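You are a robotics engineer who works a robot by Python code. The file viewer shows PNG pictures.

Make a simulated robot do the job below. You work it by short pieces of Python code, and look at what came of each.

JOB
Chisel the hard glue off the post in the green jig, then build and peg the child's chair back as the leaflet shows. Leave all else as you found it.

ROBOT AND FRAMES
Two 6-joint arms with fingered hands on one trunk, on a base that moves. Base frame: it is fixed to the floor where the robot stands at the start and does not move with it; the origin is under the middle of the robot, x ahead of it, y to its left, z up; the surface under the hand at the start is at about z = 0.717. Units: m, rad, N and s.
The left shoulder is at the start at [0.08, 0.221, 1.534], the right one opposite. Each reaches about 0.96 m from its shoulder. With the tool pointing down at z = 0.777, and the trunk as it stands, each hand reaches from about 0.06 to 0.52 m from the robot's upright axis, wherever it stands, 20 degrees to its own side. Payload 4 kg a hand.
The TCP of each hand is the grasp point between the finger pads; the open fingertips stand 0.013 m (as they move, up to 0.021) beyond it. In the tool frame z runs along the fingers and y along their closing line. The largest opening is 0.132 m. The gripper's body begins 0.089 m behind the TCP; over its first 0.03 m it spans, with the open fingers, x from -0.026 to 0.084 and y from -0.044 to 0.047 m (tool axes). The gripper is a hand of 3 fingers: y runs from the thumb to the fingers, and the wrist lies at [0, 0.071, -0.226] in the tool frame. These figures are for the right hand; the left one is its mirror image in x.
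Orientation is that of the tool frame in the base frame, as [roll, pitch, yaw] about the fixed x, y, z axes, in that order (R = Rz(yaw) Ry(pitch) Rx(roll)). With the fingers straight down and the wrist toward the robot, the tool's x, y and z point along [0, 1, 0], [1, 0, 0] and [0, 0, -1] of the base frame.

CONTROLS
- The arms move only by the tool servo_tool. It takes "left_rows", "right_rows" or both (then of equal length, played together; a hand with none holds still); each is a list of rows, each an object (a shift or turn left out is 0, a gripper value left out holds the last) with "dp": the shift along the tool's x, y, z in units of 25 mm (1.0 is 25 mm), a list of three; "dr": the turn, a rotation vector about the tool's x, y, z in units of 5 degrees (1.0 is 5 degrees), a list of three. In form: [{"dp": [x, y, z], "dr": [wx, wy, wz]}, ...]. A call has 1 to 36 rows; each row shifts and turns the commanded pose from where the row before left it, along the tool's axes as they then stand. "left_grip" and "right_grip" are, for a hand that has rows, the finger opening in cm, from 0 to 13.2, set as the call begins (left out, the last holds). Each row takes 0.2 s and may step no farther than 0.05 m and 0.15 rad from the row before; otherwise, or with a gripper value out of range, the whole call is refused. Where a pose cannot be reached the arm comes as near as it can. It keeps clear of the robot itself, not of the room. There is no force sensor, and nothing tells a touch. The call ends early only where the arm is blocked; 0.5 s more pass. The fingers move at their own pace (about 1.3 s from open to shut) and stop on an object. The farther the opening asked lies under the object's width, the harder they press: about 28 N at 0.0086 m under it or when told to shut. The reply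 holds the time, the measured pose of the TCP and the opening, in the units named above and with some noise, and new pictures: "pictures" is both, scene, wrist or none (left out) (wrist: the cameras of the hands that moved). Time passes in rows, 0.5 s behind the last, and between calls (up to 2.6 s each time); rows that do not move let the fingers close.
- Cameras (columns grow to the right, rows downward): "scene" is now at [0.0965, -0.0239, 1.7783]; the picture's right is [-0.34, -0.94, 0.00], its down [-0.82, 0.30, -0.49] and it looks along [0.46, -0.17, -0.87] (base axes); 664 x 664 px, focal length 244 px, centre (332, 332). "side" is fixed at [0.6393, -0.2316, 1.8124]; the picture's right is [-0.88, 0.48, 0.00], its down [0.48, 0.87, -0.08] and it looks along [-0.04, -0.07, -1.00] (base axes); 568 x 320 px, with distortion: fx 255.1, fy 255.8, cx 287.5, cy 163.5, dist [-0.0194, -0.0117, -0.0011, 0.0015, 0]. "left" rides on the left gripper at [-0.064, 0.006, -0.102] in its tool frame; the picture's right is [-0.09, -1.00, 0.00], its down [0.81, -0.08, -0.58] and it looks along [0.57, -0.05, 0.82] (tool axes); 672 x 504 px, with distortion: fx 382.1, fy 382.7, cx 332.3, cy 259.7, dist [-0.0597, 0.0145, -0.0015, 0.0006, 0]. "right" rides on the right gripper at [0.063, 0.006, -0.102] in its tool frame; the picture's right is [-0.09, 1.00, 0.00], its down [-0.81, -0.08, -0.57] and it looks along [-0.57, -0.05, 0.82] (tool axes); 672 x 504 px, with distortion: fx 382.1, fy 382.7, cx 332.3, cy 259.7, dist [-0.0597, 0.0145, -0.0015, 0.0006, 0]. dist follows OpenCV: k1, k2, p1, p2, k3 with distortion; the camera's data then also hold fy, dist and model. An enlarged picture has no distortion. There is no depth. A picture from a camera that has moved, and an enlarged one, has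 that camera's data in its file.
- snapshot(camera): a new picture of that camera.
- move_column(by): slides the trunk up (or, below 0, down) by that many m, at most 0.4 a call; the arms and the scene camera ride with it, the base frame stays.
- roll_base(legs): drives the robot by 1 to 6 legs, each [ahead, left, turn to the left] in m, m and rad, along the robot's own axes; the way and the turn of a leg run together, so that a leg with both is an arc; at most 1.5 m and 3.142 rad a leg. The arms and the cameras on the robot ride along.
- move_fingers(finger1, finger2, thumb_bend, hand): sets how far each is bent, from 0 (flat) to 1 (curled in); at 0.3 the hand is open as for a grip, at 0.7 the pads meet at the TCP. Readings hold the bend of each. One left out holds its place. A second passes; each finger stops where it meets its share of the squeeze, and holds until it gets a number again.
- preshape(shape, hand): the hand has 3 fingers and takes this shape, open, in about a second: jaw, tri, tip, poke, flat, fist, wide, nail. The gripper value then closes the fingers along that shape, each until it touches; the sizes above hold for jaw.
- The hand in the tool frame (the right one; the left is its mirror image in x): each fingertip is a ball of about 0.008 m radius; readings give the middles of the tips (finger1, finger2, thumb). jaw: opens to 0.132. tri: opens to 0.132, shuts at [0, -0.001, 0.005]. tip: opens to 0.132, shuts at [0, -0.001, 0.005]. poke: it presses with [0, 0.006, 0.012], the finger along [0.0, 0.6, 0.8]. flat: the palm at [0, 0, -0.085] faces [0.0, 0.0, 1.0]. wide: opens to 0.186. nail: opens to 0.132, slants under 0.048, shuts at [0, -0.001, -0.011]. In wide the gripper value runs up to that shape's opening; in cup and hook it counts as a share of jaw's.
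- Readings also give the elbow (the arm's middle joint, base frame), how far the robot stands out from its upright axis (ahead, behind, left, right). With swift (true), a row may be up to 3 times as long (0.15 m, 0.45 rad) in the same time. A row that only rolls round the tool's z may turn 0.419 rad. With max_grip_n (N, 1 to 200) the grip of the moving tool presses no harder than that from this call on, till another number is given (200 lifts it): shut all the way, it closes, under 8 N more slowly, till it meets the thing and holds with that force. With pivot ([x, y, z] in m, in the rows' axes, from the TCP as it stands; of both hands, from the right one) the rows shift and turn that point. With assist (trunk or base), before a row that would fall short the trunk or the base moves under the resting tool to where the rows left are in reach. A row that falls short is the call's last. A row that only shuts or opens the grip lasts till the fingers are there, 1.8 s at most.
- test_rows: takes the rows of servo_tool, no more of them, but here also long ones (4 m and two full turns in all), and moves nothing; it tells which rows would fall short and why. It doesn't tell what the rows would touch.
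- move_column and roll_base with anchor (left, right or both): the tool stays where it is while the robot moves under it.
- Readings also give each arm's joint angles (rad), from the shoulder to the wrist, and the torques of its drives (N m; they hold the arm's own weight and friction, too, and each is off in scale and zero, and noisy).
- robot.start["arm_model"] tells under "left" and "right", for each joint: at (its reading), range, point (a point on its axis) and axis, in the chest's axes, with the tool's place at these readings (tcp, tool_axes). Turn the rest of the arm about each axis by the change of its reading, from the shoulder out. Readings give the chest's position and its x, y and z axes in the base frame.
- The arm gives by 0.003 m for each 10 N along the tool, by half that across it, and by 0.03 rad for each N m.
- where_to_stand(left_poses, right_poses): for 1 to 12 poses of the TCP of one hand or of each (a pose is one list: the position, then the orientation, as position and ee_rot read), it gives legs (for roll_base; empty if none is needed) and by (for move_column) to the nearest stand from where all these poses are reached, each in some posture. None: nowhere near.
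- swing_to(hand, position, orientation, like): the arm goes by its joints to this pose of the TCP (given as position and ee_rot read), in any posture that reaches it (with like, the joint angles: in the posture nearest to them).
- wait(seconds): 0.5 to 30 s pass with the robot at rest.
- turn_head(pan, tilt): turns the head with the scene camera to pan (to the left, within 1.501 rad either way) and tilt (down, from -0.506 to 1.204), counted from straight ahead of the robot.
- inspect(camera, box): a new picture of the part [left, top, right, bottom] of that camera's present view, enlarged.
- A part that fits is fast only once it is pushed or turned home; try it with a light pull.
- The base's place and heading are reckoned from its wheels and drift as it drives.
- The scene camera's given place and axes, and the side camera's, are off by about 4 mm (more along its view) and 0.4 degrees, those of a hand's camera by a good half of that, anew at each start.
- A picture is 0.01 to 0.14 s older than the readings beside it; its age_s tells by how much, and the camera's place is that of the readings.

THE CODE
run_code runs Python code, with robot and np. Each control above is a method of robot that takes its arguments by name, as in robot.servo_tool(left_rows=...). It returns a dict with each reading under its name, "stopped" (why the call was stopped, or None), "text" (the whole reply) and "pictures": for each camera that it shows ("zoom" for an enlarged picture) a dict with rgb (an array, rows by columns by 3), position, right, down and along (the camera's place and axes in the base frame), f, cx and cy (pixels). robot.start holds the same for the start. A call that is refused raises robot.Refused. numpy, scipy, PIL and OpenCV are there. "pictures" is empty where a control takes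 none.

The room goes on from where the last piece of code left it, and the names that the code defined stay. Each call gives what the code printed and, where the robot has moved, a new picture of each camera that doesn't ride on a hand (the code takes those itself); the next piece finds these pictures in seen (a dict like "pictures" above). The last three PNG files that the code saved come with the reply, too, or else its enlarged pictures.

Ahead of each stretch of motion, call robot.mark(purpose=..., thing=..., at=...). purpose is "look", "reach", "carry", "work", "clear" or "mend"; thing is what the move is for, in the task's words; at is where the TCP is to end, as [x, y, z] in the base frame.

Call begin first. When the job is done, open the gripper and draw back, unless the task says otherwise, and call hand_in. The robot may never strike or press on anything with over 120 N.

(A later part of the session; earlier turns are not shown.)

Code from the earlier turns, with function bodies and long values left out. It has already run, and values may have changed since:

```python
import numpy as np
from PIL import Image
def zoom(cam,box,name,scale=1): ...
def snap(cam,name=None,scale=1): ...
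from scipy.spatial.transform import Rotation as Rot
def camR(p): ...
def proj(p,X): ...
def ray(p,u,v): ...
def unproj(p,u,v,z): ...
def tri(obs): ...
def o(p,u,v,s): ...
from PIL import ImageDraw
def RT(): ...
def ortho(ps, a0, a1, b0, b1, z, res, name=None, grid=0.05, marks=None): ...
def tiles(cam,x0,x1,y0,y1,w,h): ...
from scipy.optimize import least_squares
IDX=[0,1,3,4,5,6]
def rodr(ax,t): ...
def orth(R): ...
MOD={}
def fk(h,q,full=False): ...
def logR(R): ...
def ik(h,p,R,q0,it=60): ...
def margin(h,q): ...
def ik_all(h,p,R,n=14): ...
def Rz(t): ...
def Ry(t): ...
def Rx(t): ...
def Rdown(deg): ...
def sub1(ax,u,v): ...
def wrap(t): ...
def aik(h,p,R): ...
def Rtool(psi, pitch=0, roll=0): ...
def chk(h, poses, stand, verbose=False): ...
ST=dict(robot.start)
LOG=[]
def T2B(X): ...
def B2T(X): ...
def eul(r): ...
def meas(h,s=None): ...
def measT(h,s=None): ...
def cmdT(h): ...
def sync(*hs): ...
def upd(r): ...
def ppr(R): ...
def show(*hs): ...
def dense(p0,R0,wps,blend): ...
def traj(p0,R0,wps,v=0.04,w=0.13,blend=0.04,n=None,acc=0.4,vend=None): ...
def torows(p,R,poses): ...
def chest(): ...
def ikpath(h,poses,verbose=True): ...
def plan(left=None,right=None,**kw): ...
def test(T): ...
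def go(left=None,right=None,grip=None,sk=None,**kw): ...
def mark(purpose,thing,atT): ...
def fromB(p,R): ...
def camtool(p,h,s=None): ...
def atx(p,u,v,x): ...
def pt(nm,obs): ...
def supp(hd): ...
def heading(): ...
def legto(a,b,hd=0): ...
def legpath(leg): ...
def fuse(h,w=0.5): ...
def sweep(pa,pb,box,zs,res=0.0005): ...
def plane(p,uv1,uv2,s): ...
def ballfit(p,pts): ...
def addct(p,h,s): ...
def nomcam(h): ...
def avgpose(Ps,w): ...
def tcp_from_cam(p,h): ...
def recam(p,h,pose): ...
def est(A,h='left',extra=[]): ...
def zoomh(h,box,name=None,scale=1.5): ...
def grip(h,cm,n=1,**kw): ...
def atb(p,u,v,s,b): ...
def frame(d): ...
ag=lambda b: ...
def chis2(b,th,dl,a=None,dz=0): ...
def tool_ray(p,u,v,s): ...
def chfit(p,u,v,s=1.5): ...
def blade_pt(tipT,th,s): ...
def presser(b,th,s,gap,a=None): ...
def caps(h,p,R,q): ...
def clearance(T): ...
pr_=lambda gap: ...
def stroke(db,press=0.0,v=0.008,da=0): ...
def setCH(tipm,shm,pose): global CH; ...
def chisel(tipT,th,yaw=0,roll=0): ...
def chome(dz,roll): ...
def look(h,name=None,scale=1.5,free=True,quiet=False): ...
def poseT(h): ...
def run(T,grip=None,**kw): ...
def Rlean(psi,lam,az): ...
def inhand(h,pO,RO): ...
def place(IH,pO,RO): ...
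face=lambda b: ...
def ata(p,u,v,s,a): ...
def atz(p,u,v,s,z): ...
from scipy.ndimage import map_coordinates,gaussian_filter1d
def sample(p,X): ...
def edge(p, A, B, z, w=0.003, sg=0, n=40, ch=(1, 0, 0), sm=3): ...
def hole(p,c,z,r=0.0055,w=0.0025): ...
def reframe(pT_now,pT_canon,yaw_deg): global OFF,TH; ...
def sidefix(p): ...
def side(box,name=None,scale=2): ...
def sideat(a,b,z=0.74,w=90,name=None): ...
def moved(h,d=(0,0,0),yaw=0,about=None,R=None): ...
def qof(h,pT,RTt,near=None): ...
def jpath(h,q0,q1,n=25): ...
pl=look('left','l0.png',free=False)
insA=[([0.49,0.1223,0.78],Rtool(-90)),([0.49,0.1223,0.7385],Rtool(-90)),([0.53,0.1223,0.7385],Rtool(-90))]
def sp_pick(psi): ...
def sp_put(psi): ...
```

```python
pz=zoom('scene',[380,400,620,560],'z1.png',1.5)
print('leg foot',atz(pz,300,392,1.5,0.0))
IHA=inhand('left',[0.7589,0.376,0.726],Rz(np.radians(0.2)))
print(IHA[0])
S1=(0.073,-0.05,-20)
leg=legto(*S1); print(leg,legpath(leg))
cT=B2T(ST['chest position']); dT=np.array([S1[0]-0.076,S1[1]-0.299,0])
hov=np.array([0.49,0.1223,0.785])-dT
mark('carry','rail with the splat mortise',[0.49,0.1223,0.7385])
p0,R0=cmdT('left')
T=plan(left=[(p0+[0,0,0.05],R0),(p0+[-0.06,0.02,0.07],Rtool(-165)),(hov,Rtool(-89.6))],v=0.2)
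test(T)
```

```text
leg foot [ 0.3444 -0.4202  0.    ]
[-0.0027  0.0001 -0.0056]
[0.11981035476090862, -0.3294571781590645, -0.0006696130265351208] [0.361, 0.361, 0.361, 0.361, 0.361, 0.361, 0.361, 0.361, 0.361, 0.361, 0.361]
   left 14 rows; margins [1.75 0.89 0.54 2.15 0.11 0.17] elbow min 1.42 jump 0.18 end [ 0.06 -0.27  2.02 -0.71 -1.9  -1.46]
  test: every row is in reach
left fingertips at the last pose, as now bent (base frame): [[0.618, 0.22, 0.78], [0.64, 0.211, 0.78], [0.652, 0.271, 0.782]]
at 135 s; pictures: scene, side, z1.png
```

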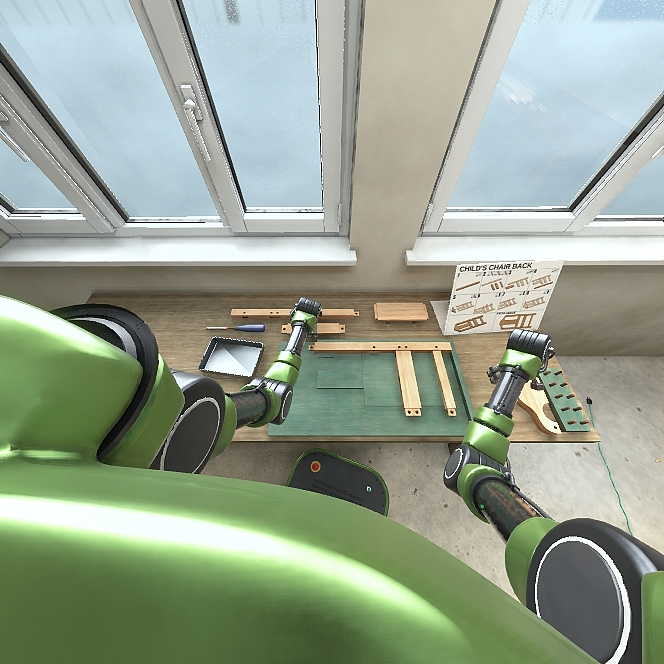

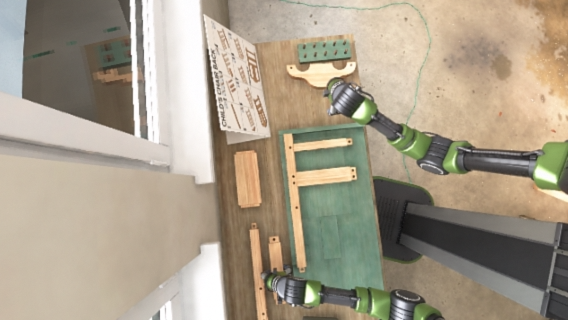

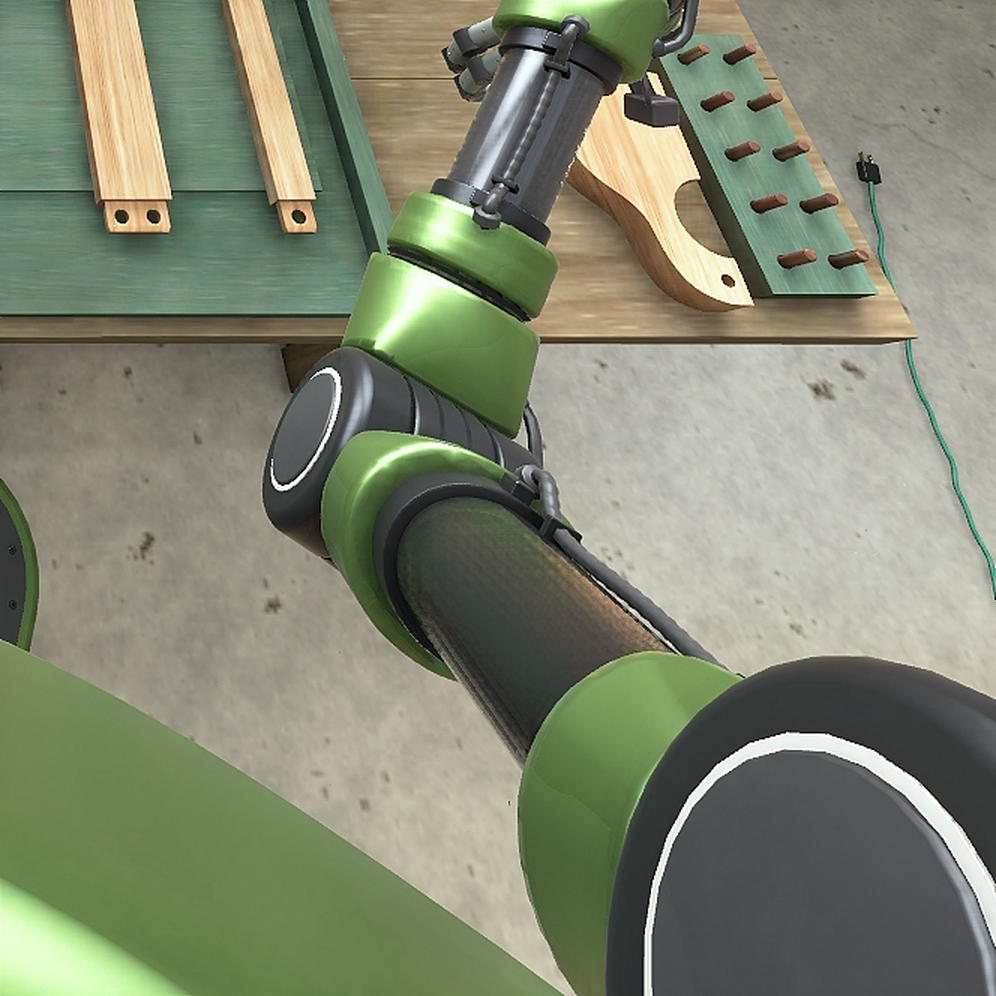

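```python
run(T)
pl=look('left','l0.png')
r=upd(robot.roll_base(legs=[leg])); print(r['text'][:200]); sync(); show()
pl=look('left','l.png')
```

```text
left at [0.4926 0.472  0.7865] [-89.46  -0.17  -0.27] dev mm [-0.4  0.7  1.5] deg [-0.27  0.17  0.14] tq [-0.1   2.92  9.72 -0.53 -0.07  0.12] w 0.0451
t: 141.2
left_position: [0.5046, -0.0763, 0.7862]
left_ee_rot: [3.139, 0.001, -0.392]
left_width: 0.0447
left_shape: jaw
left_bend: [0.56, 0.57, 0.57]
left_fingertips: [[-0.012, 0.0315, 0.0053], [0.01
left T [0.4932 0.124  0.7862] [-89.31  -0.06  -0.15] w 0.0447 dev mm [0. 0. 0.] deg [0. 0. 0.] q [ 0.07 -0.27  2.03 -0.71 -1.9  -1.47]
right T [ 0.4793 -0.6194  0.851 ] [94.9   0.11 -0.38] w 0.0413 dev mm [0. 0. 0.] deg [0. 0. 0.] q [ 0.23  0.29  1.6  -0.53 -1.43 -2.28]
 t 141.2 chestT [ 0.0741 -0.0509  1.3573] hd -19.71
  left at [0.4933 0.1225 0.7861] [-89.32  -0.03  -0.12] dev mm [ 0.1 -1.5 -0.1] deg [ 0.03 -0.03 -0.01] tq [-0.1   2.9  10.02 -0.45 -0.02  0.18] w 0.0447
at 141 s; pictures: scene, side, l0.png, l.png
```

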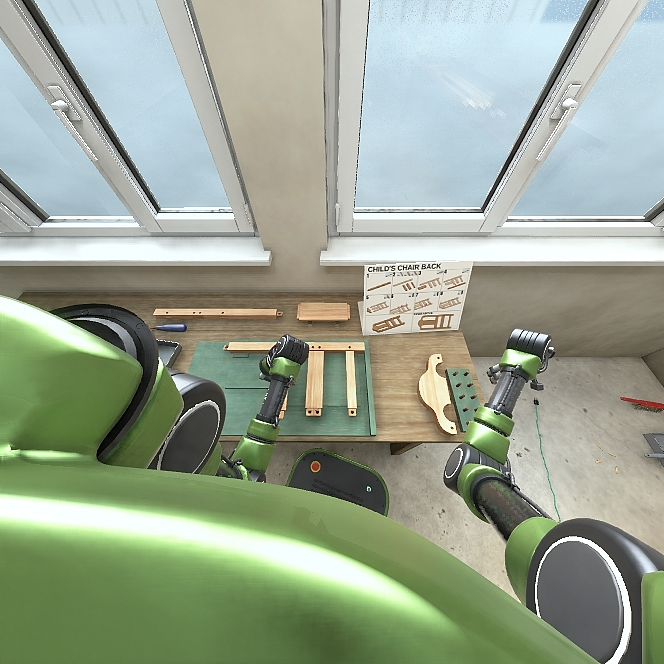

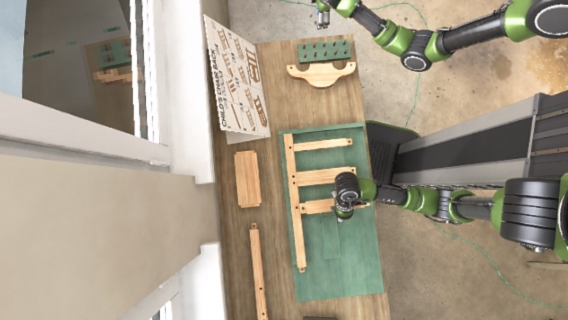

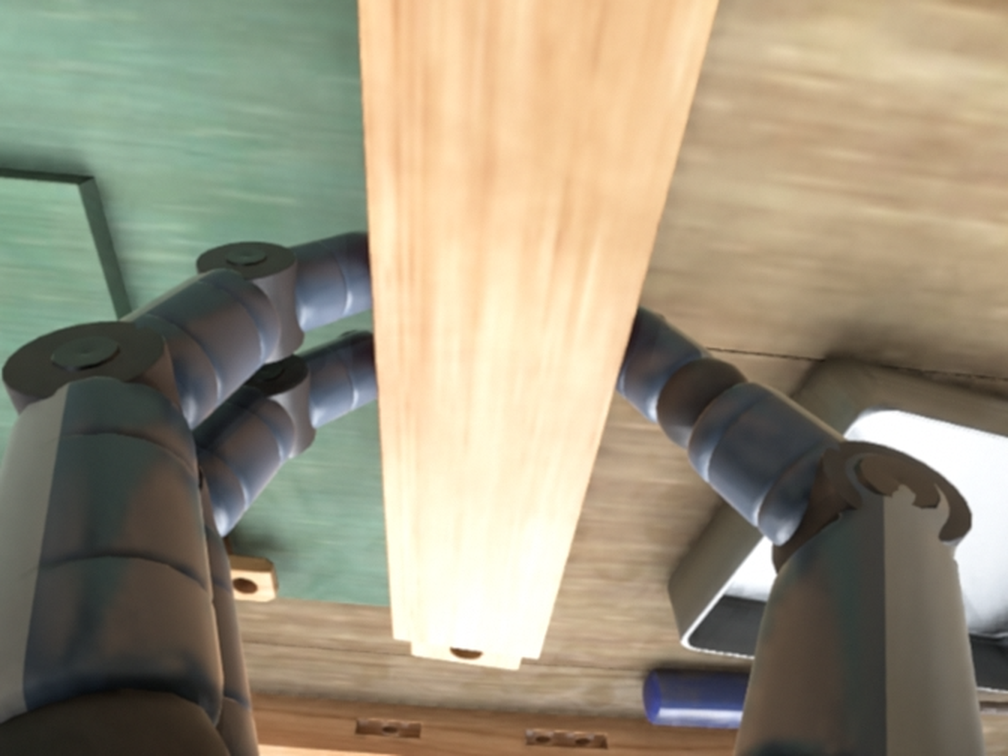

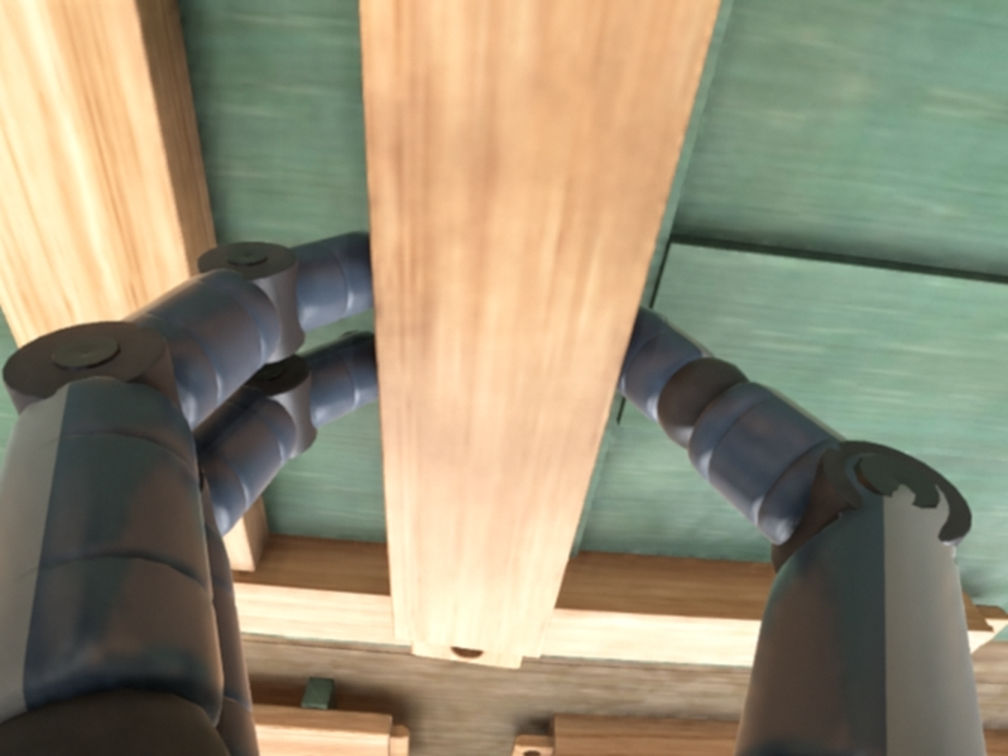

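```python
zl=zoomh('left',[245,390,385,460],'z1.png',1.5)
print(zl['rgb'].shape)
sideat(0.56,0.09,0.76,130,'sd.png')
zs=zoom('scene',[230,330,380,430],'z2.png',1.5)
```

```text
(506, 672, 3)
at 141 s; pictures: z1.png, sd.png, z2.png
```

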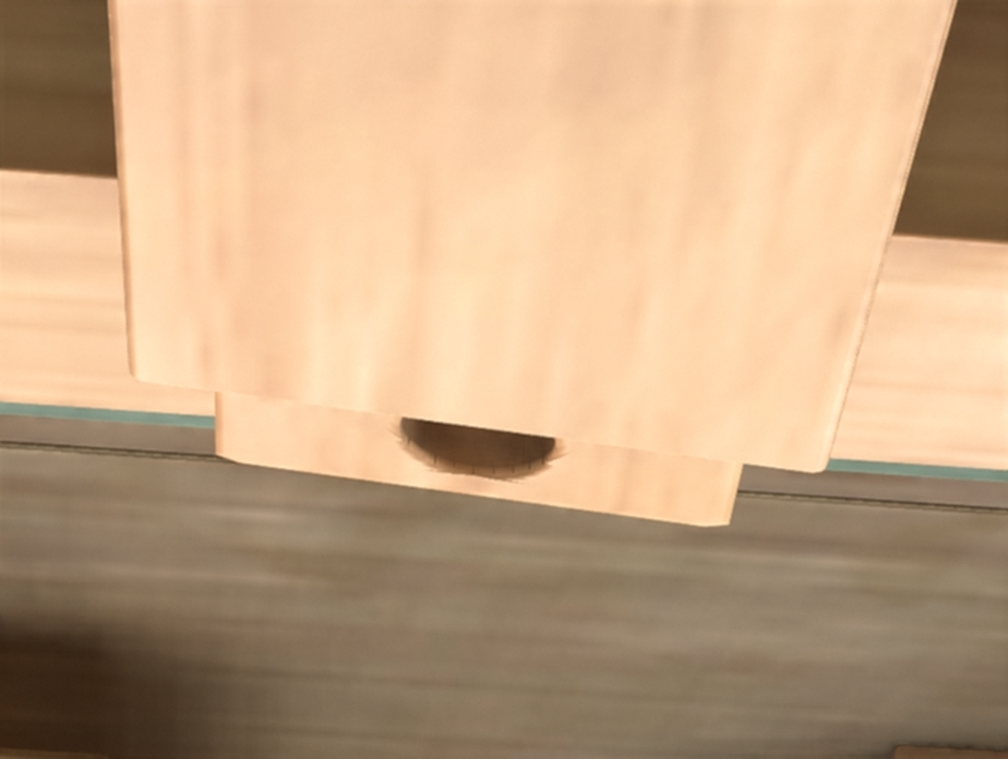

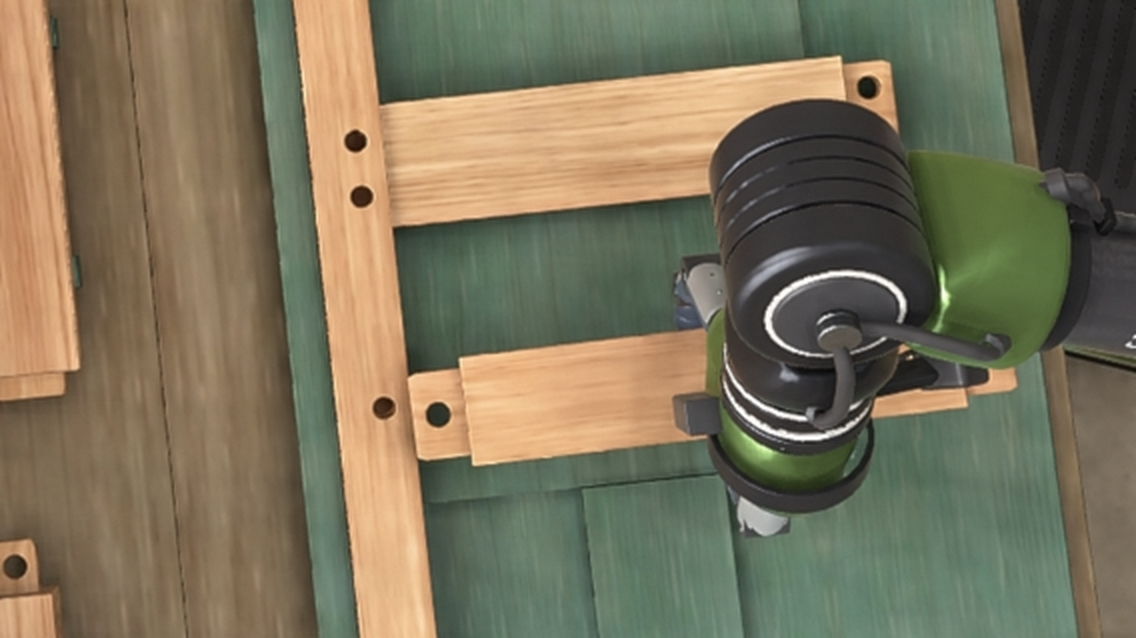

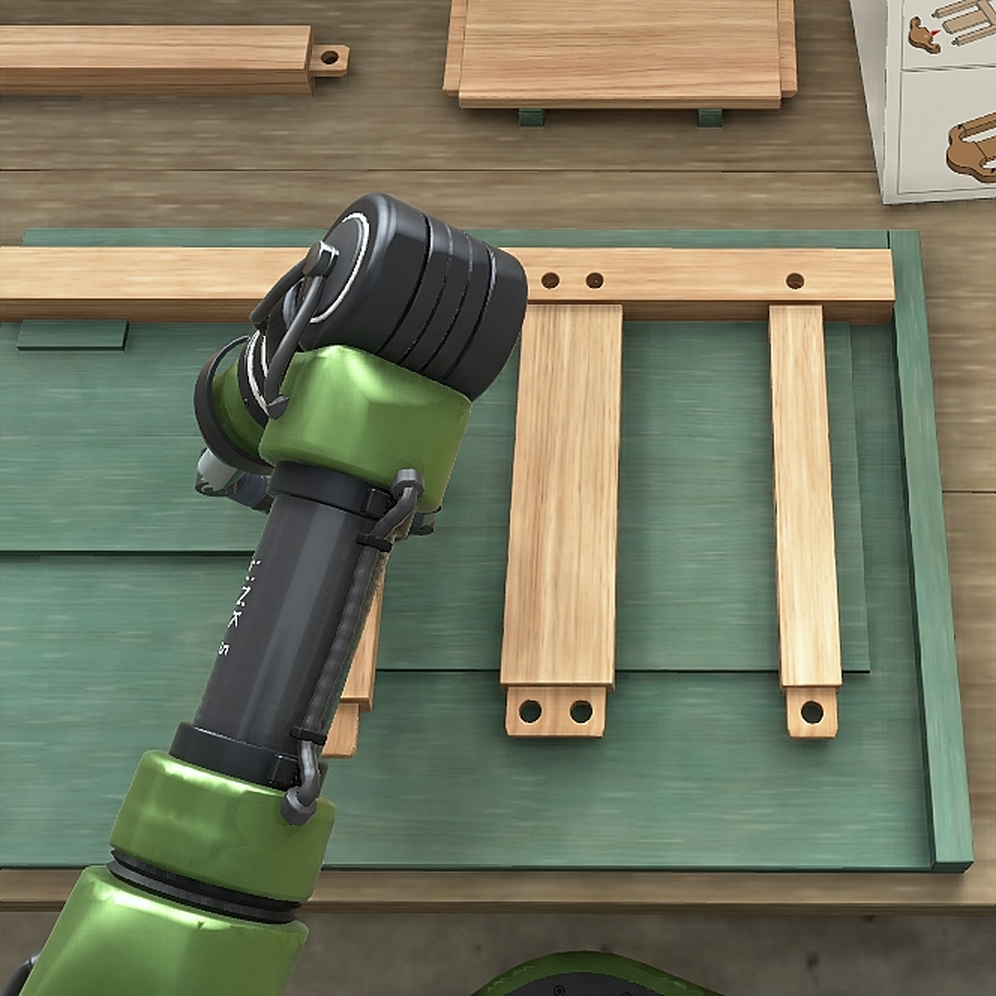

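```python
def imsamp(p,uv):
    im=p['rgb'].astype(np.float32)
    return np.stack([map_coordinates(im[...,c],[uv[...,1],uv[...,0]],order=1,mode='nearest') for c in range(3)],-1)
def fitpose(obs,pO,RO,free=(1,1,1,1,1,1),ws=(8,4,2.5),n=24,verbose=True,draw=None):
    # obs: list of (picture, [(A,B),...]) with segments in the object frame; table frame pose
    pO=np.array(pO,float); free=np.array(free,bool)
    def pose(x):
        y=np.zeros(6); y[free]=x; return pO+y[:3]*1e-3, Rot.from_rotvec(np.radians(y[3:])).as_matrix()@RO
    x=np.zeros(free.sum())
    for w in ws:
        P,R=pose(x); data=[]
        for p,segs in obs:
            H,W=p['rgb'].shape[:2]; k=p.get('wscale',1)
            for A,B in segs:
                X=np.array(A)+np.linspace(0,1,n)[:,None]*(np.array(B)-np.array(A))
                uv=proj(p,T2B(P+X@R.T)); d=np.gradient(uv,axis=0); d/=np.linalg.norm(d,axis=1)[:,None]; nn=np.c_[-d[:,1],d[:,0]]
                s=np.arange(-w*k,w*k+.01,0.2); S=uv[:,None]+s[None,:,None]*nn[:,None]
                I=sum(imsamp(p,S+t*d[:,None]) for t in(-1.5,0,1.5))/3
                g=np.linalg.norm(gaussian_filter1d(I,4,axis=1,order=1),axis=2); j=g.argmax(1)
                ok=(uv[:,0]>2)&(uv[:,0]<W-3)&(uv[:,1]>2)&(uv[:,1]<H-3)&(j>0)&(j<len(s)-1)
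                if ok.sum(): data.append((p,X[ok],(uv+s[j][:,None]*nn)[ok],nn[ok],k))
        def res(x,sep=False):
            P,R=pose(x); r=[((proj(p,T2B(P+X@R.T))-t)*nn).sum(1)/k for p,X,t,nn,k in data]
            return r if sep else np.concatenate(r)
        x=least_squares(res,x,loss='cauchy',f_scale=0.4).x
    P,R=pose(x)
    if verbose: print(' fit',np.round(P,4),'rpy',np.round(Rot.from_matrix(R).as_euler('xyz',degrees=True),2),'res',[(len(r),round(float(np.median(r)),2),round(float(np.median(np.abs(r))),2)) for r in res(x,True)])
    if draw:
        for (p,segs),nm in zip(obs,draw):
            if not nm: continue
            sc=1.5; im=Image.fromarray(p['rgb']).resize((int(p['rgb'].shape[1]*sc),int(p['rgb'].shape[0]*sc)),Image.LANCZOS); dr=ImageDraw.Draw(im)
            for A,B in segs:
                X=np.array(A)+np.linspace(0,1,12)[:,None]*(np.array(B)-np.array(A)); uv=(proj(p,T2B(P+X@R.T))+.5)*sc-.5
                for u,v in uv: dr.ellipse([u-1.2,v-1.2,u+1.2,v+1.2],fill=(0,0,255))
            im.save(nm)
    return P,R
hw=0.0243
segL=[((-0.06,hw,0),(0.065,hw,0)),((-0.06,-hw,0),(0.065,-hw,0))]
segZ=[((0.085,hw,0),(0.112,hw,0)),((0.085,-hw,0),(0.112,-hw,0)),((0.114,-0.006,0),(0.114,0.004,0)),((0.114,0.0195,0),(0.114,0.023,0)),((0.114,-0.023,0),(0.114,-0.0195,0))]
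pT,RTt=poseT('left'); P0=pT+RTt@IHA[0]; R0_=RTt@IHA[1]@Rz(-np.pi/2)
print(P0,Rot.from_matrix(R0_).as_euler('xyz',degrees=True))
c1=ray(*o(zl,130,378,1.5)); 
for z in (0.786,0.788,0.790): print(z,atz(zl,130,378,1.5,z),atz(zl,826,473,1.5,z))
R0_=Rz(np.radians(0.8))@Ry(np.radians(2))@Rx(np.radians(4))
zl['wscale']=3
PA,RA_=fitpose([(pl,segL),(zl,segZ)],P0,R0_,ws=(10,6,3),draw=['l.png','z1.png'])
```

```text
[0.4906 0.1229 0.7917] [-0.2085 -0.2312  0.8883]
0.786 [0.6038 0.101  0.786 ] [0.6101 0.1488 0.786 ]
0.788 [0.6004 0.1013 0.788 ] [0.6066 0.1481 0.788 ]
0.79 [0.5971 0.1017 0.79  ] [0.6032 0.1475 0.79  ]
 fit [0.4977 0.1225 0.7912] rpy [4.85 3.92 0.99] res [(24, -0.01, 0.18), (24, -0.01, 0.21), (24, 0.06, 0.07), (24, 0.01, 0.01), (24, -0.03, 0.03), (24, 0.01, 0.01), (24, -0.01, 0.01)]
at 141 s; pictures: l.png, z1.png
```

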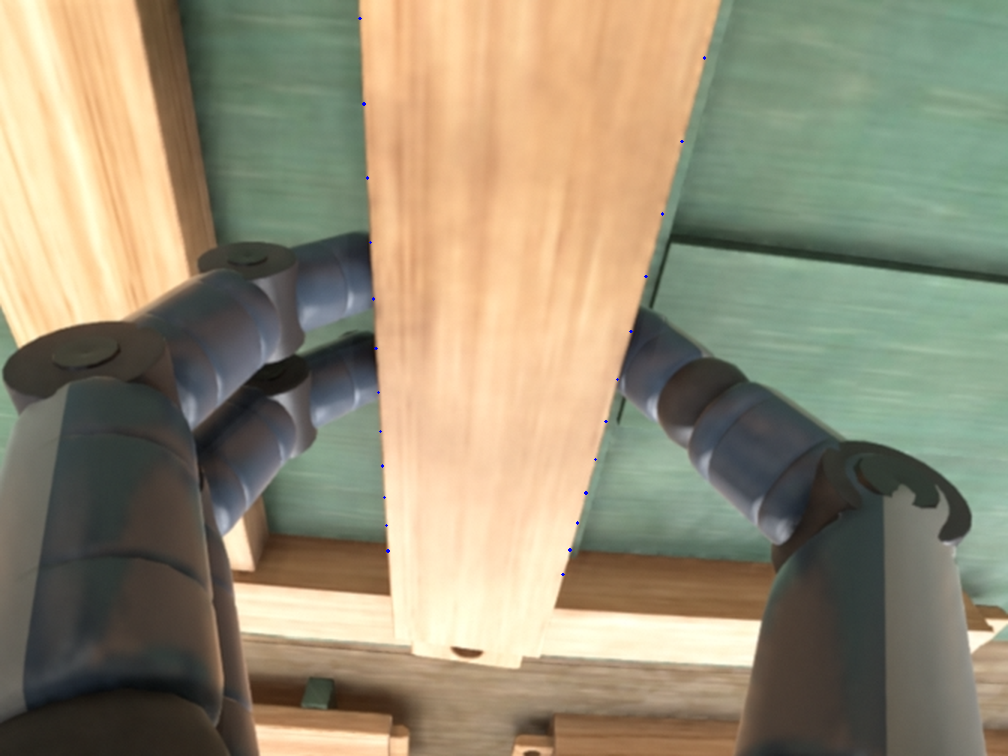

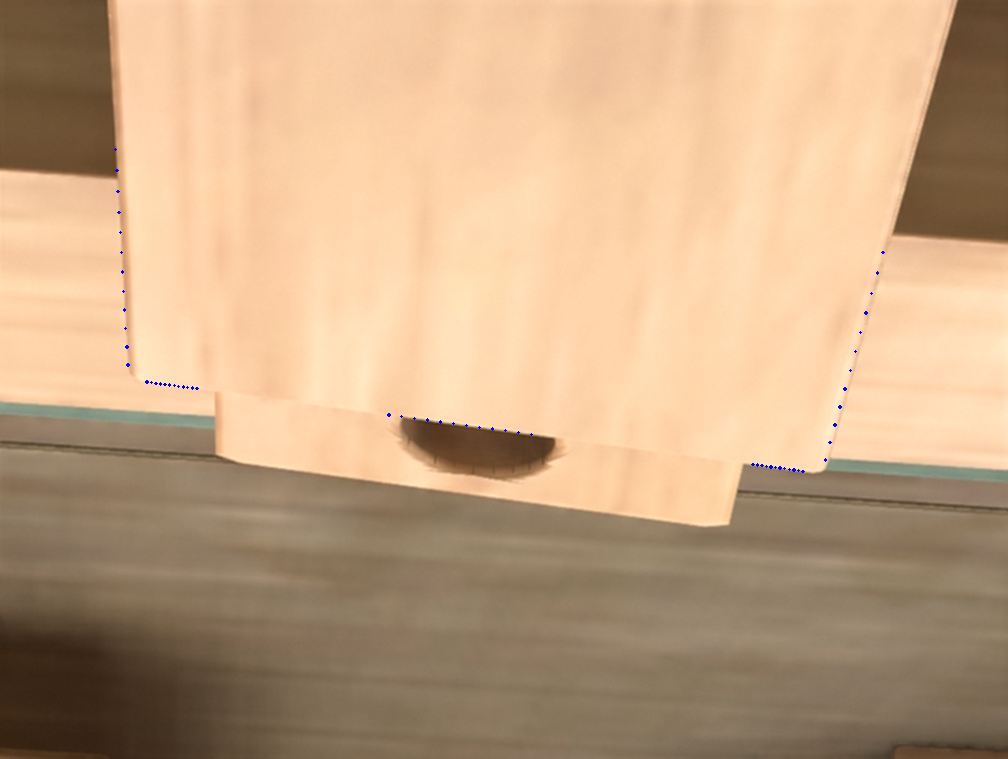

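```python
sd=sideat(0.52,0.07,0.76,110,'sd.png')
print('side railB left edge',edge(sd,(0.52,0.038),(0.63,0.038),0.743,w=0.003),'post front',edge(sd,(0.6384,0.045),(0.6384,0.09),0.7485,w=0.002))
print('hand railB left edge',edge(pl,(0.43,0.038),(0.485,0.038),0.743,w=0.004))
print('hand post front',edge(pl,(0.6384,0.045),(0.6384,0.085),0.7485,w=0.005),edge(pl,(0.6384,0.165),(0.6384,0.24),0.7485,w=0.005))
print('hand post back',edge(pl,(0.6745,0.03),(0.6745,0.085),0.7485,w=0.005),edge(pl,(0.6745,0.17),(0.6745,0.25),0.7485,w=0.005))
ortho([pl],0.40,0.72,-0.02,0.30,0.7485,0.0004,'or.png',grid=0.02)
print(hole(sd,(0.6517,0.1223),0.7485),hole(sd,(0.6517,0.0206),0.7485))
print(hole(sd,(0.622,0.124),0.777,w=0.004))
```

```text
side railB left edge (array([0.52  , 0.0367]), array([0.63  , 0.0367]), 0.02, 38) post front (array([0.6389, 0.045 ]), array([0.6389, 0.09  ]), 90.03, 38)
hand railB left edge (array([0.43  , 0.0382]), array([0.485 , 0.0382]), 0.05, 33)
hand post front (array([0.6353, 0.045 ]), array([0.6358, 0.085 ]), 89.38, 40) (array([0.6367, 0.165 ]), array([0.6374, 0.24  ]), 89.47, 35)
hand post back (array([0.6709, 0.03  ]), array([0.6711, 0.085 ]), 89.83, 33) (array([0.6722, 0.17  ]), array([0.6732, 0.25  ]), 89.27, 35)
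(array([0.6521, 0.1222]), 0.00544, 48) (array([0.652 , 0.0206]), 0.00533, 46)
(array([0.6244, 0.1248]), 0.00549, 48)
at 141 s; pictures: sd.png, or.png
```

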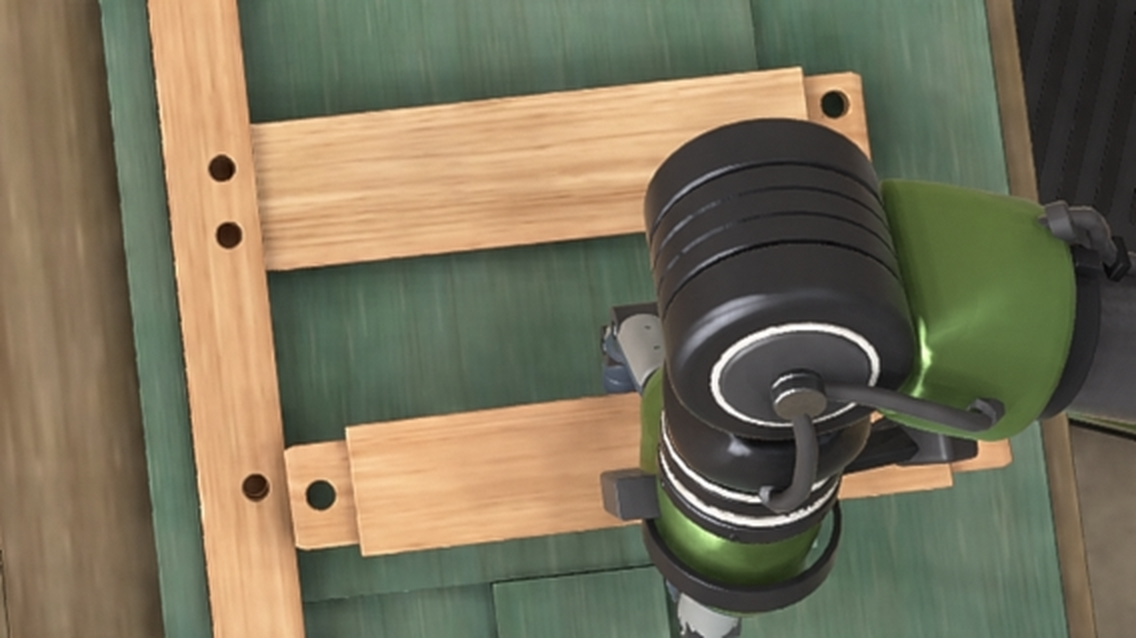

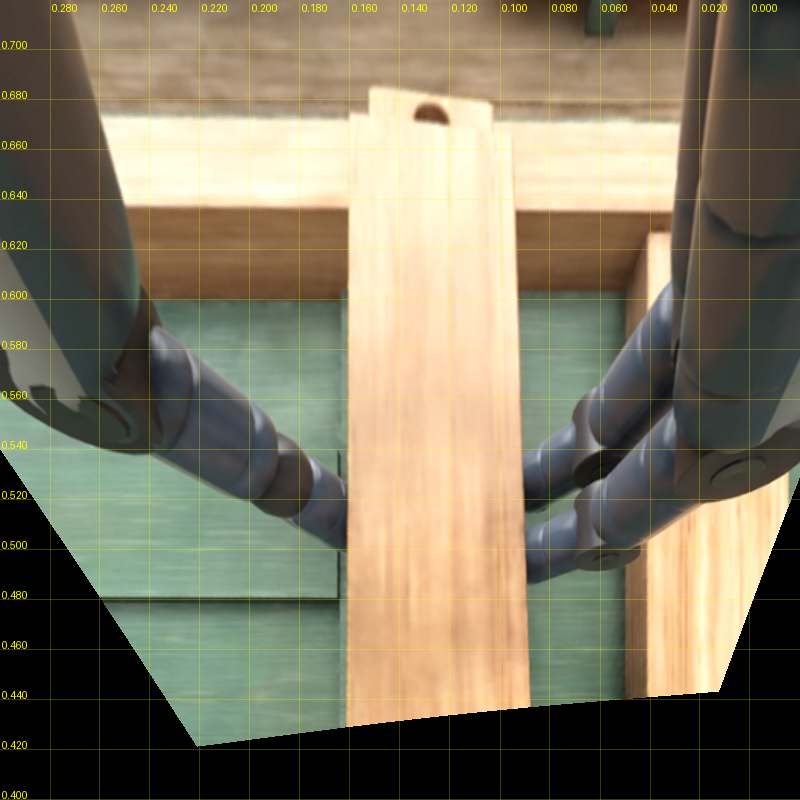

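```python
reframe([0.6365,0.1236,0],[0.6386,0.1223,0],-0.2)
pl=look('left',free=True); zl=zoomh('left',[245,390,385,460]); zl['wscale']=3
sd=sideat(0.52,0.07,0.76,110); sd['wscale']=1
segS=[((0.02,hw,0),(0.11,hw,0)),((0.02,-hw,0),(0.11,-hw,0)),((0.114,-0.02,0),(0.114,0.02,0)),((0.139,-0.015,-0.006),(0.139,0.015,-0.006))]
PA,RA_=fitpose([(pl,segL),(zl,segZ),(sd,segS)],PA+[0.001,-0.001,0],RA_,ws=(5,3,2))
IHA=inhand('left',PA,RA_); print(IHA[0])
tg=place(IHA,[0.4954,0.1223,0.7425],np.eye(3)); print(tg[0],ppr(tg[1]))
T=plan(left=[(tg[0]+[-0.002,0,0.015],tg[1]),tg],v=0.05); test(T)
```

```text
left at [0.4954 0.1207 0.7861] [-89.12  -0.03  -0.12] dev mm [ 0.  -0.5 -0. ] deg [ 0.01 -0.01 -0.  ] tq [-0.1   2.9  10.02 -0.45 -0.02  0.18] w 0.0447
 fit [0.5018 0.1205 0.7909] rpy [4.9  4.29 1.3 ] res [(24, -0.0, 0.19), (24, -0.1, 0.2), (24, 0.04, 0.1), (24, -1.49, 1.49), (24, -0.01, 0.01), (24, -0.0, 0.0), (24, 0.06, 0.06), (24, 0.99, 0.99), (24, 0.99, 0.99), (24, -0.01, 0.01), (24, -0.01, 0.01)]
[ 0.0064  0.0005 -0.0047]
[0.4894 0.1224 0.7373] [-90.0469   4.2812  -5.0089]
   left 3 rows; margins [1.75 0.81 0.55 2.19 0.16 1.56] elbow min 1.95 jump 0.13 end [ 0.12 -0.34  1.95 -0.61 -1.67 -1.37]
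  test: every row is in reach
left fingertips at the last pose, as now bent (base frame): [[0.476, -0.098, 0.734], [0.498, -0.107, 0.736], [0.511, -0.048, 0.732]]
at 141 s; pictures: scene, side, 407_zoom.png, 408_zoom.png
```

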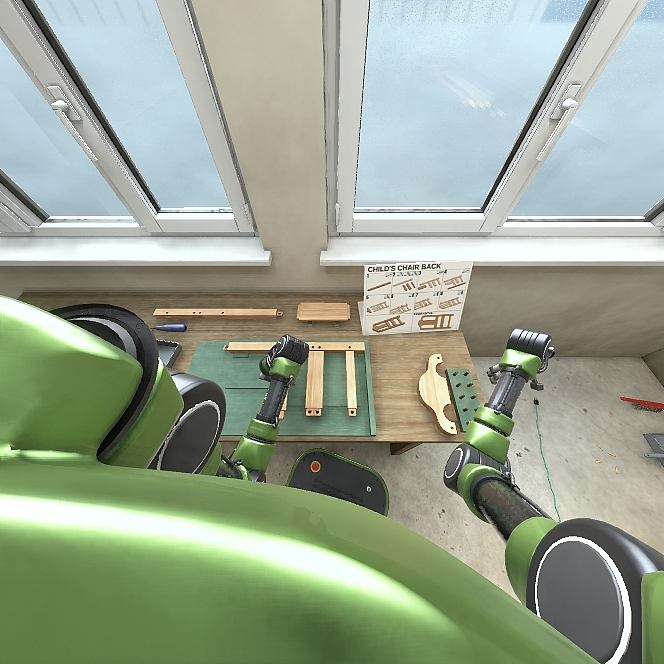

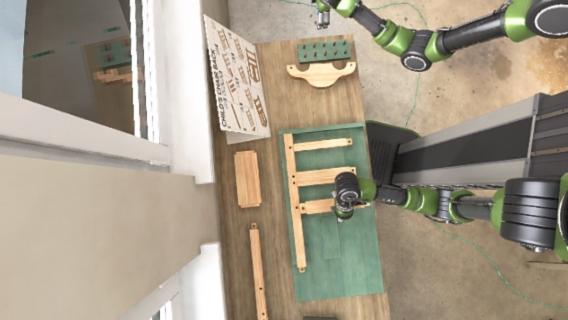

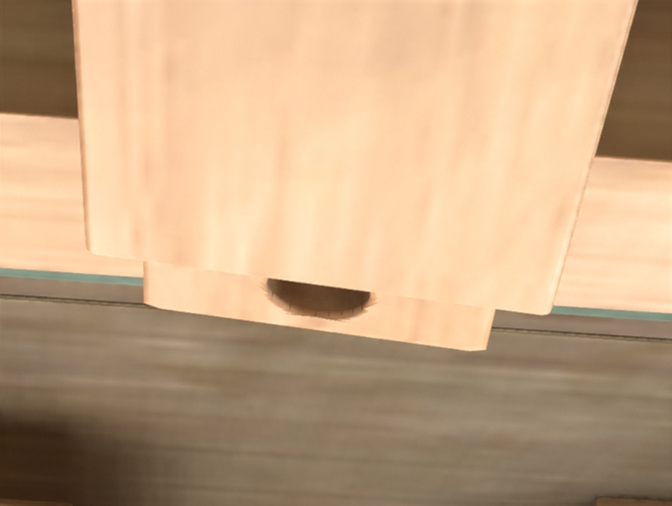

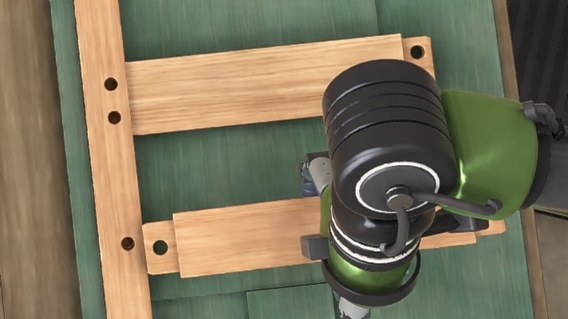

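```python
Rg=Rtool(-90.05,3.8,-4.9); pg=np.array([0.4905,0.1222,0.7376])
go(left=[(pg+[0,0,0.015],Rg),(pg,Rg)],v=0.05)
pl=look('left','l.png',free=False); zl=zoomh('left',[245,390,385,460],'z1.png'); zl['wscale']=3
pT,RTt=poseT('left'); P1,R1=pT+RTt@IHA[0],RTt@IHA[1]
P1,R1=fitpose([(pl,segL),(zl,segZ)],P1,R1,ws=(8,4,2.5))
sd=sideat(0.52,0.07,0.76,110,'sd.png')
print(hole(sd,(0.62,0.1223),0.737,w=0.004),hole(sd,(0.6517,0.1223),0.7485))
print(edge(sd,(0.53,0.098),(0.60,0.098),0.743),edge(sd,(0.53,0.1467),(0.60,0.1467),0.743),edge(sd,(0.385,0.1467),(0.42,0.1467),0.743))
```

```text
left at [0.4907 0.1227 0.7399] [-90.19   3.89  -5.03] dev mm [0.2 0.5 2.3] deg [-0.13 -0.09 -0.15] tq [-0.82  1.63  9.34 -0.48  0.13  0.28] w 0.0447
 fit [0.494  0.1229 0.7454] rpy [-0.28 -0.05 -0.17] res [(24, -0.32, 0.32), (24, 0.09, 0.12), (24, 0.03, 0.03), (24, -0.03, 0.03), (24, -0.03, 0.03), (24, 0.03, 0.03), (24, 0.01, 0.03)]
(array([0.6234, 0.1239]), 0.00579, 44) (array([0.6521, 0.1221]), 0.0054, 46)
(array([0.53  , 0.0995]), array([0.6   , 0.0993]), -0.19, 37) (array([0.53 , 0.149]), array([0.6  , 0.149]), -0.05, 40) (array([0.385 , 0.1474]), array([0.42  , 0.1461]), -2.05, 40)
at 142 s; pictures: scene, side, l.png, z1.png, sd.png
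```

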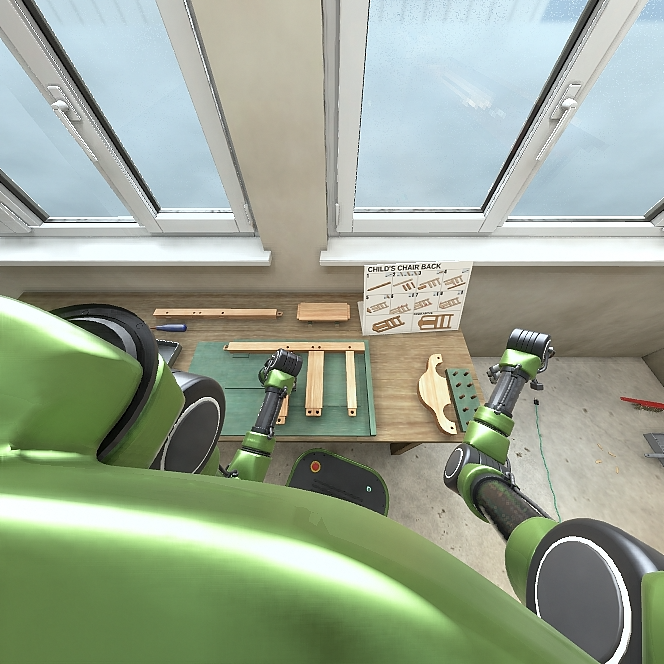

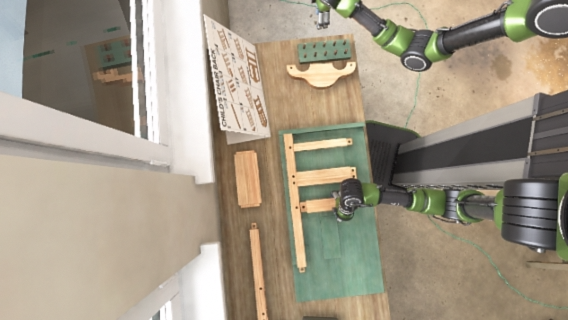

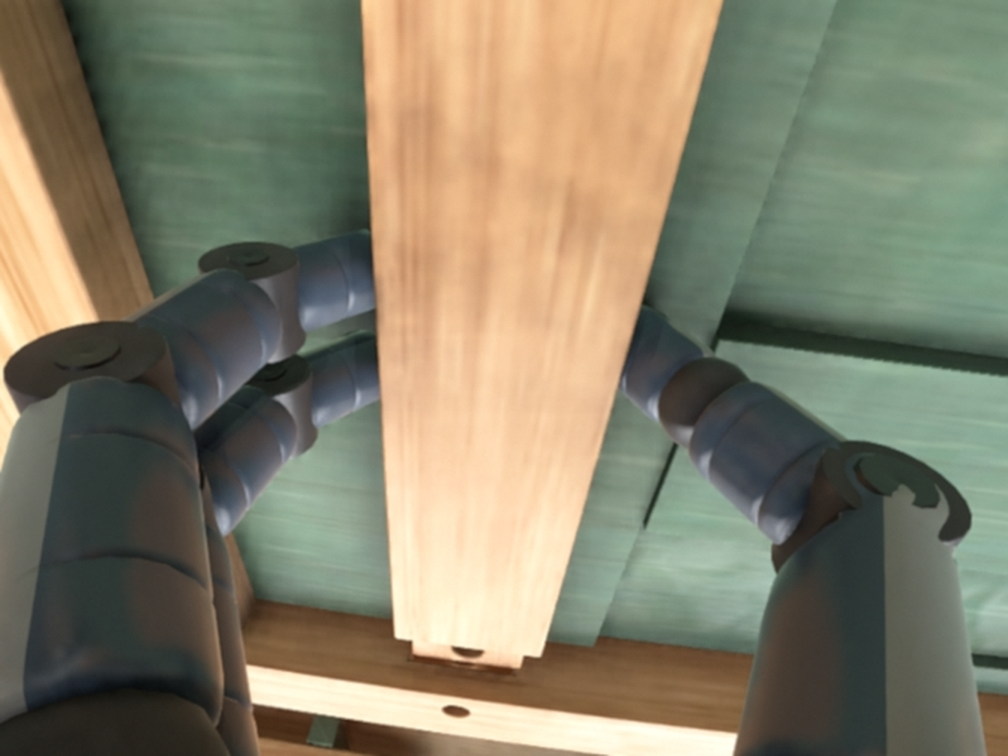

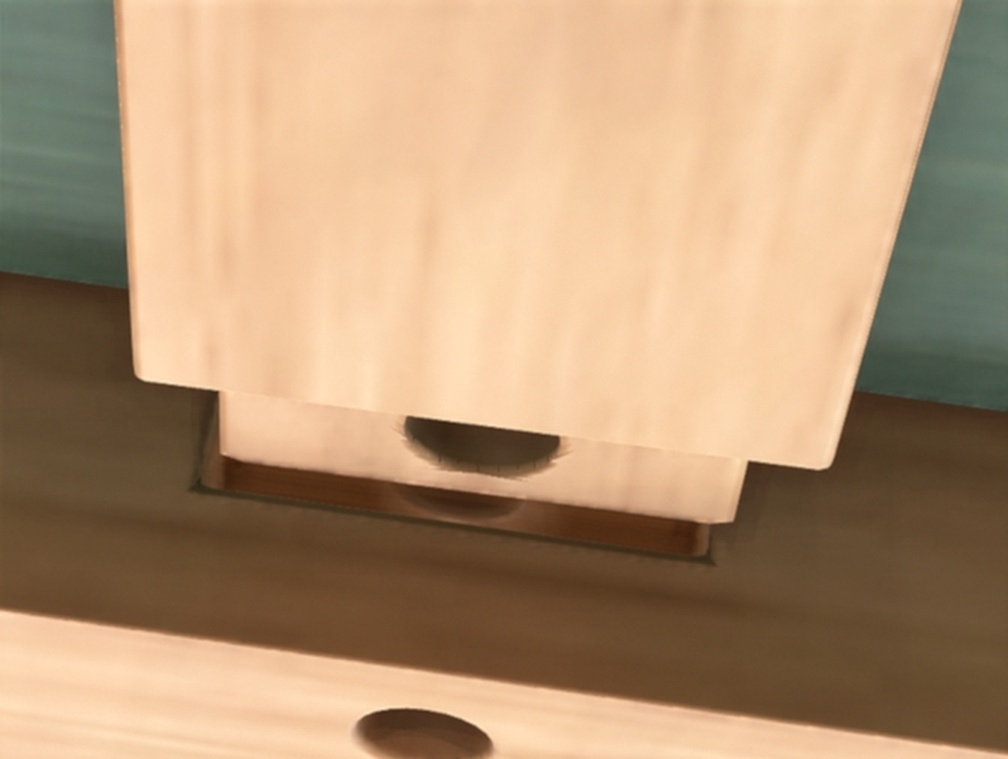

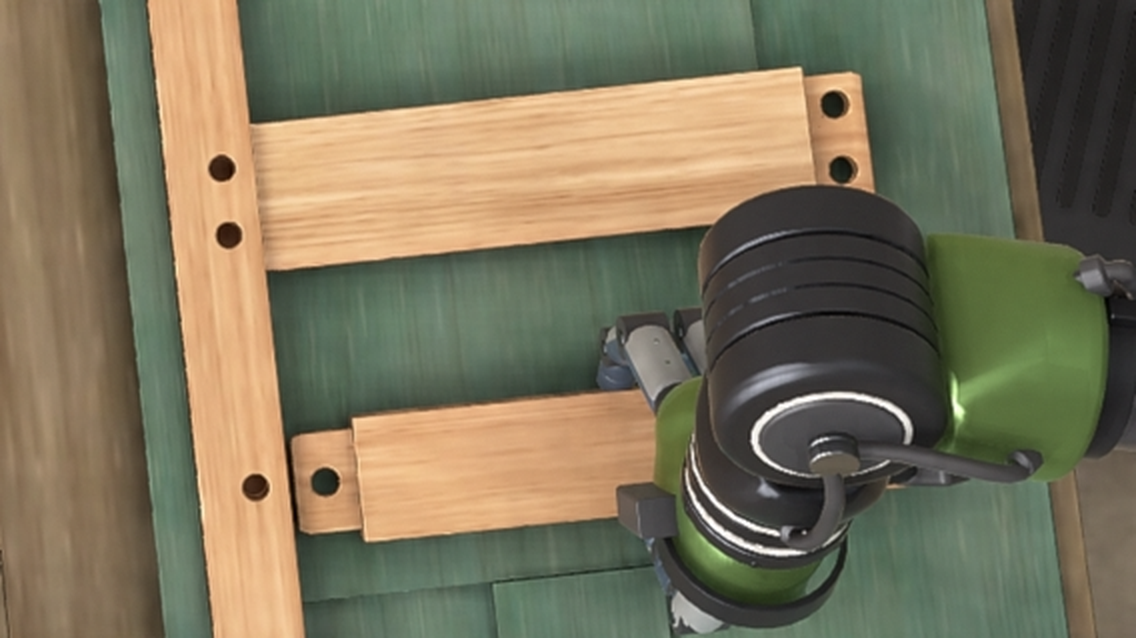

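```python
e1=edge(pl,(0.6384,0.06),(0.6384,0.2),0.7485,w=0.005); print(e1, hole(zl,(0.6517,0.1223),0.7485,w=0.004))
for af in (0.636,0.6384):
    print('face',af,'post top',ata(zl,500,671,1.5,af),'bottom',ata(zl,60,278,1.5,af),ata(zl,950,402,1.5,af))
    print('  mortise top corners',ata(zl,203,487,1.5,af+0.001),ata(zl,708,557,1.5,af+0.001),'chamfer',ata(zl,190,491,1.5,af),ata(zl,716,565,1.5,af))
    print('  tenon tip corners',ata(zl,221,456,1.5,af-0.0045),ata(zl,733,523,1.5,af-0.0045))
    print('  shoulder corners',ata(zl,135,379,1.5,af-0.0283),ata(zl,830,470,1.5,af-0.0283))
for l in LOG[-3:]: print(np.array(l['left_joint torques'])[IDX], B2T(l['left_position']))
```

```text
(array([0.6387, 0.06  ]), array([0.6412, 0.2   ]), 89.01, 28) (array([0.6531, 0.1206]), 0.00539, 30)
face 0.636 post top [0.636  0.126  0.7498] bottom [0.636  0.086  0.7241] [0.636  0.1596 0.7244]
  mortise top corners [0.637  0.1012 0.7389] [0.637  0.1409 0.739 ] chamfer [0.636  0.1004 0.7398] [0.636  0.1415 0.74  ]
  tenon tip corners [0.6315 0.1027 0.7389] [0.6315 0.1422 0.7387]
  shoulder corners [0.6077 0.0984 0.7457] [0.6077 0.1468 0.7455]
face 0.6384 post top [0.6384 0.126  0.7488] bottom [0.6384 0.0856 0.7228] [0.6384 0.16   0.7232]
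  mortise top corners [0.6394 0.1009 0.7378] [0.6394 0.1411 0.7379] chamfer [0.6384 0.1001 0.7387] [0.6384 0.1417 0.7389]
  tenon tip corners [0.6339 0.1024 0.7378] [0.6339 0.1424 0.7376]
  shoulder corners [0.6101 0.098  0.7445] [0.6101 0.1471 0.7443]
[-0.1   2.92  9.72 -0.53 -0.07  0.12] [0.4941 0.4702 0.7857]
[-0.1   2.9  10.02 -0.45 -0.02  0.18] [0.4953 0.1222 0.7862]
[-0.82  1.63  9.34 -0.48  0.13  0.28] [0.4909 0.1239 0.7405]
at 142 s; pictures: none, as the robot has not moved
```

```python
mark('work','rail with the splat mortise',[0.519,0.121,0.7385])
w1=moved('left',(0.001,-0.0015,-0.0012)); w2=moved('left',(0.012,-0.0015,-0.0012)); w3=moved('left',(0.0312,-0.0015,-0.0012))
go(left=[w1],v=0.02)
go(left=[w2,w3],v=0.025)
pl=look('left','l.png',free=False); zl=zoomh('left',[245,390,385,460],'z1.png'); zl['wscale']=3
sd=sideat(0.52,0.07,0.76,110,'sd.png')
print(hole(sd,(0.6517,0.1223),0.7485),hole(sd,(0.3983,0.1223),0.737))
print(edge(sd,(0.56,0.098),(0.63,0.098),0.743),edge(sd,(0.56,0.1467),(0.63,0.1467),0.743))
```

```text
left at [0.5185 0.1203 0.7389] [-90.07   3.53  -4.62] dev mm [-3.2 -0.4  2.5] deg [ 0.28  0.27 -0.  ] tq [ 0.43  5.32  9.05 -0.3   1.09  1.03] w 0.0448
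(array([0.6521, 0.1222]), 0.00543, 47) (array([0.3975, 0.1199]), 0.0051, 44)
(array([0.56  , 0.0975]), array([0.63  , 0.0974]), -0.08, 36) (array([0.56  , 0.1472]), array([0.63  , 0.1473]), 0.02, 39)
at 144 s; pictures: scene, side, l.png, z1.png, sd.png
```

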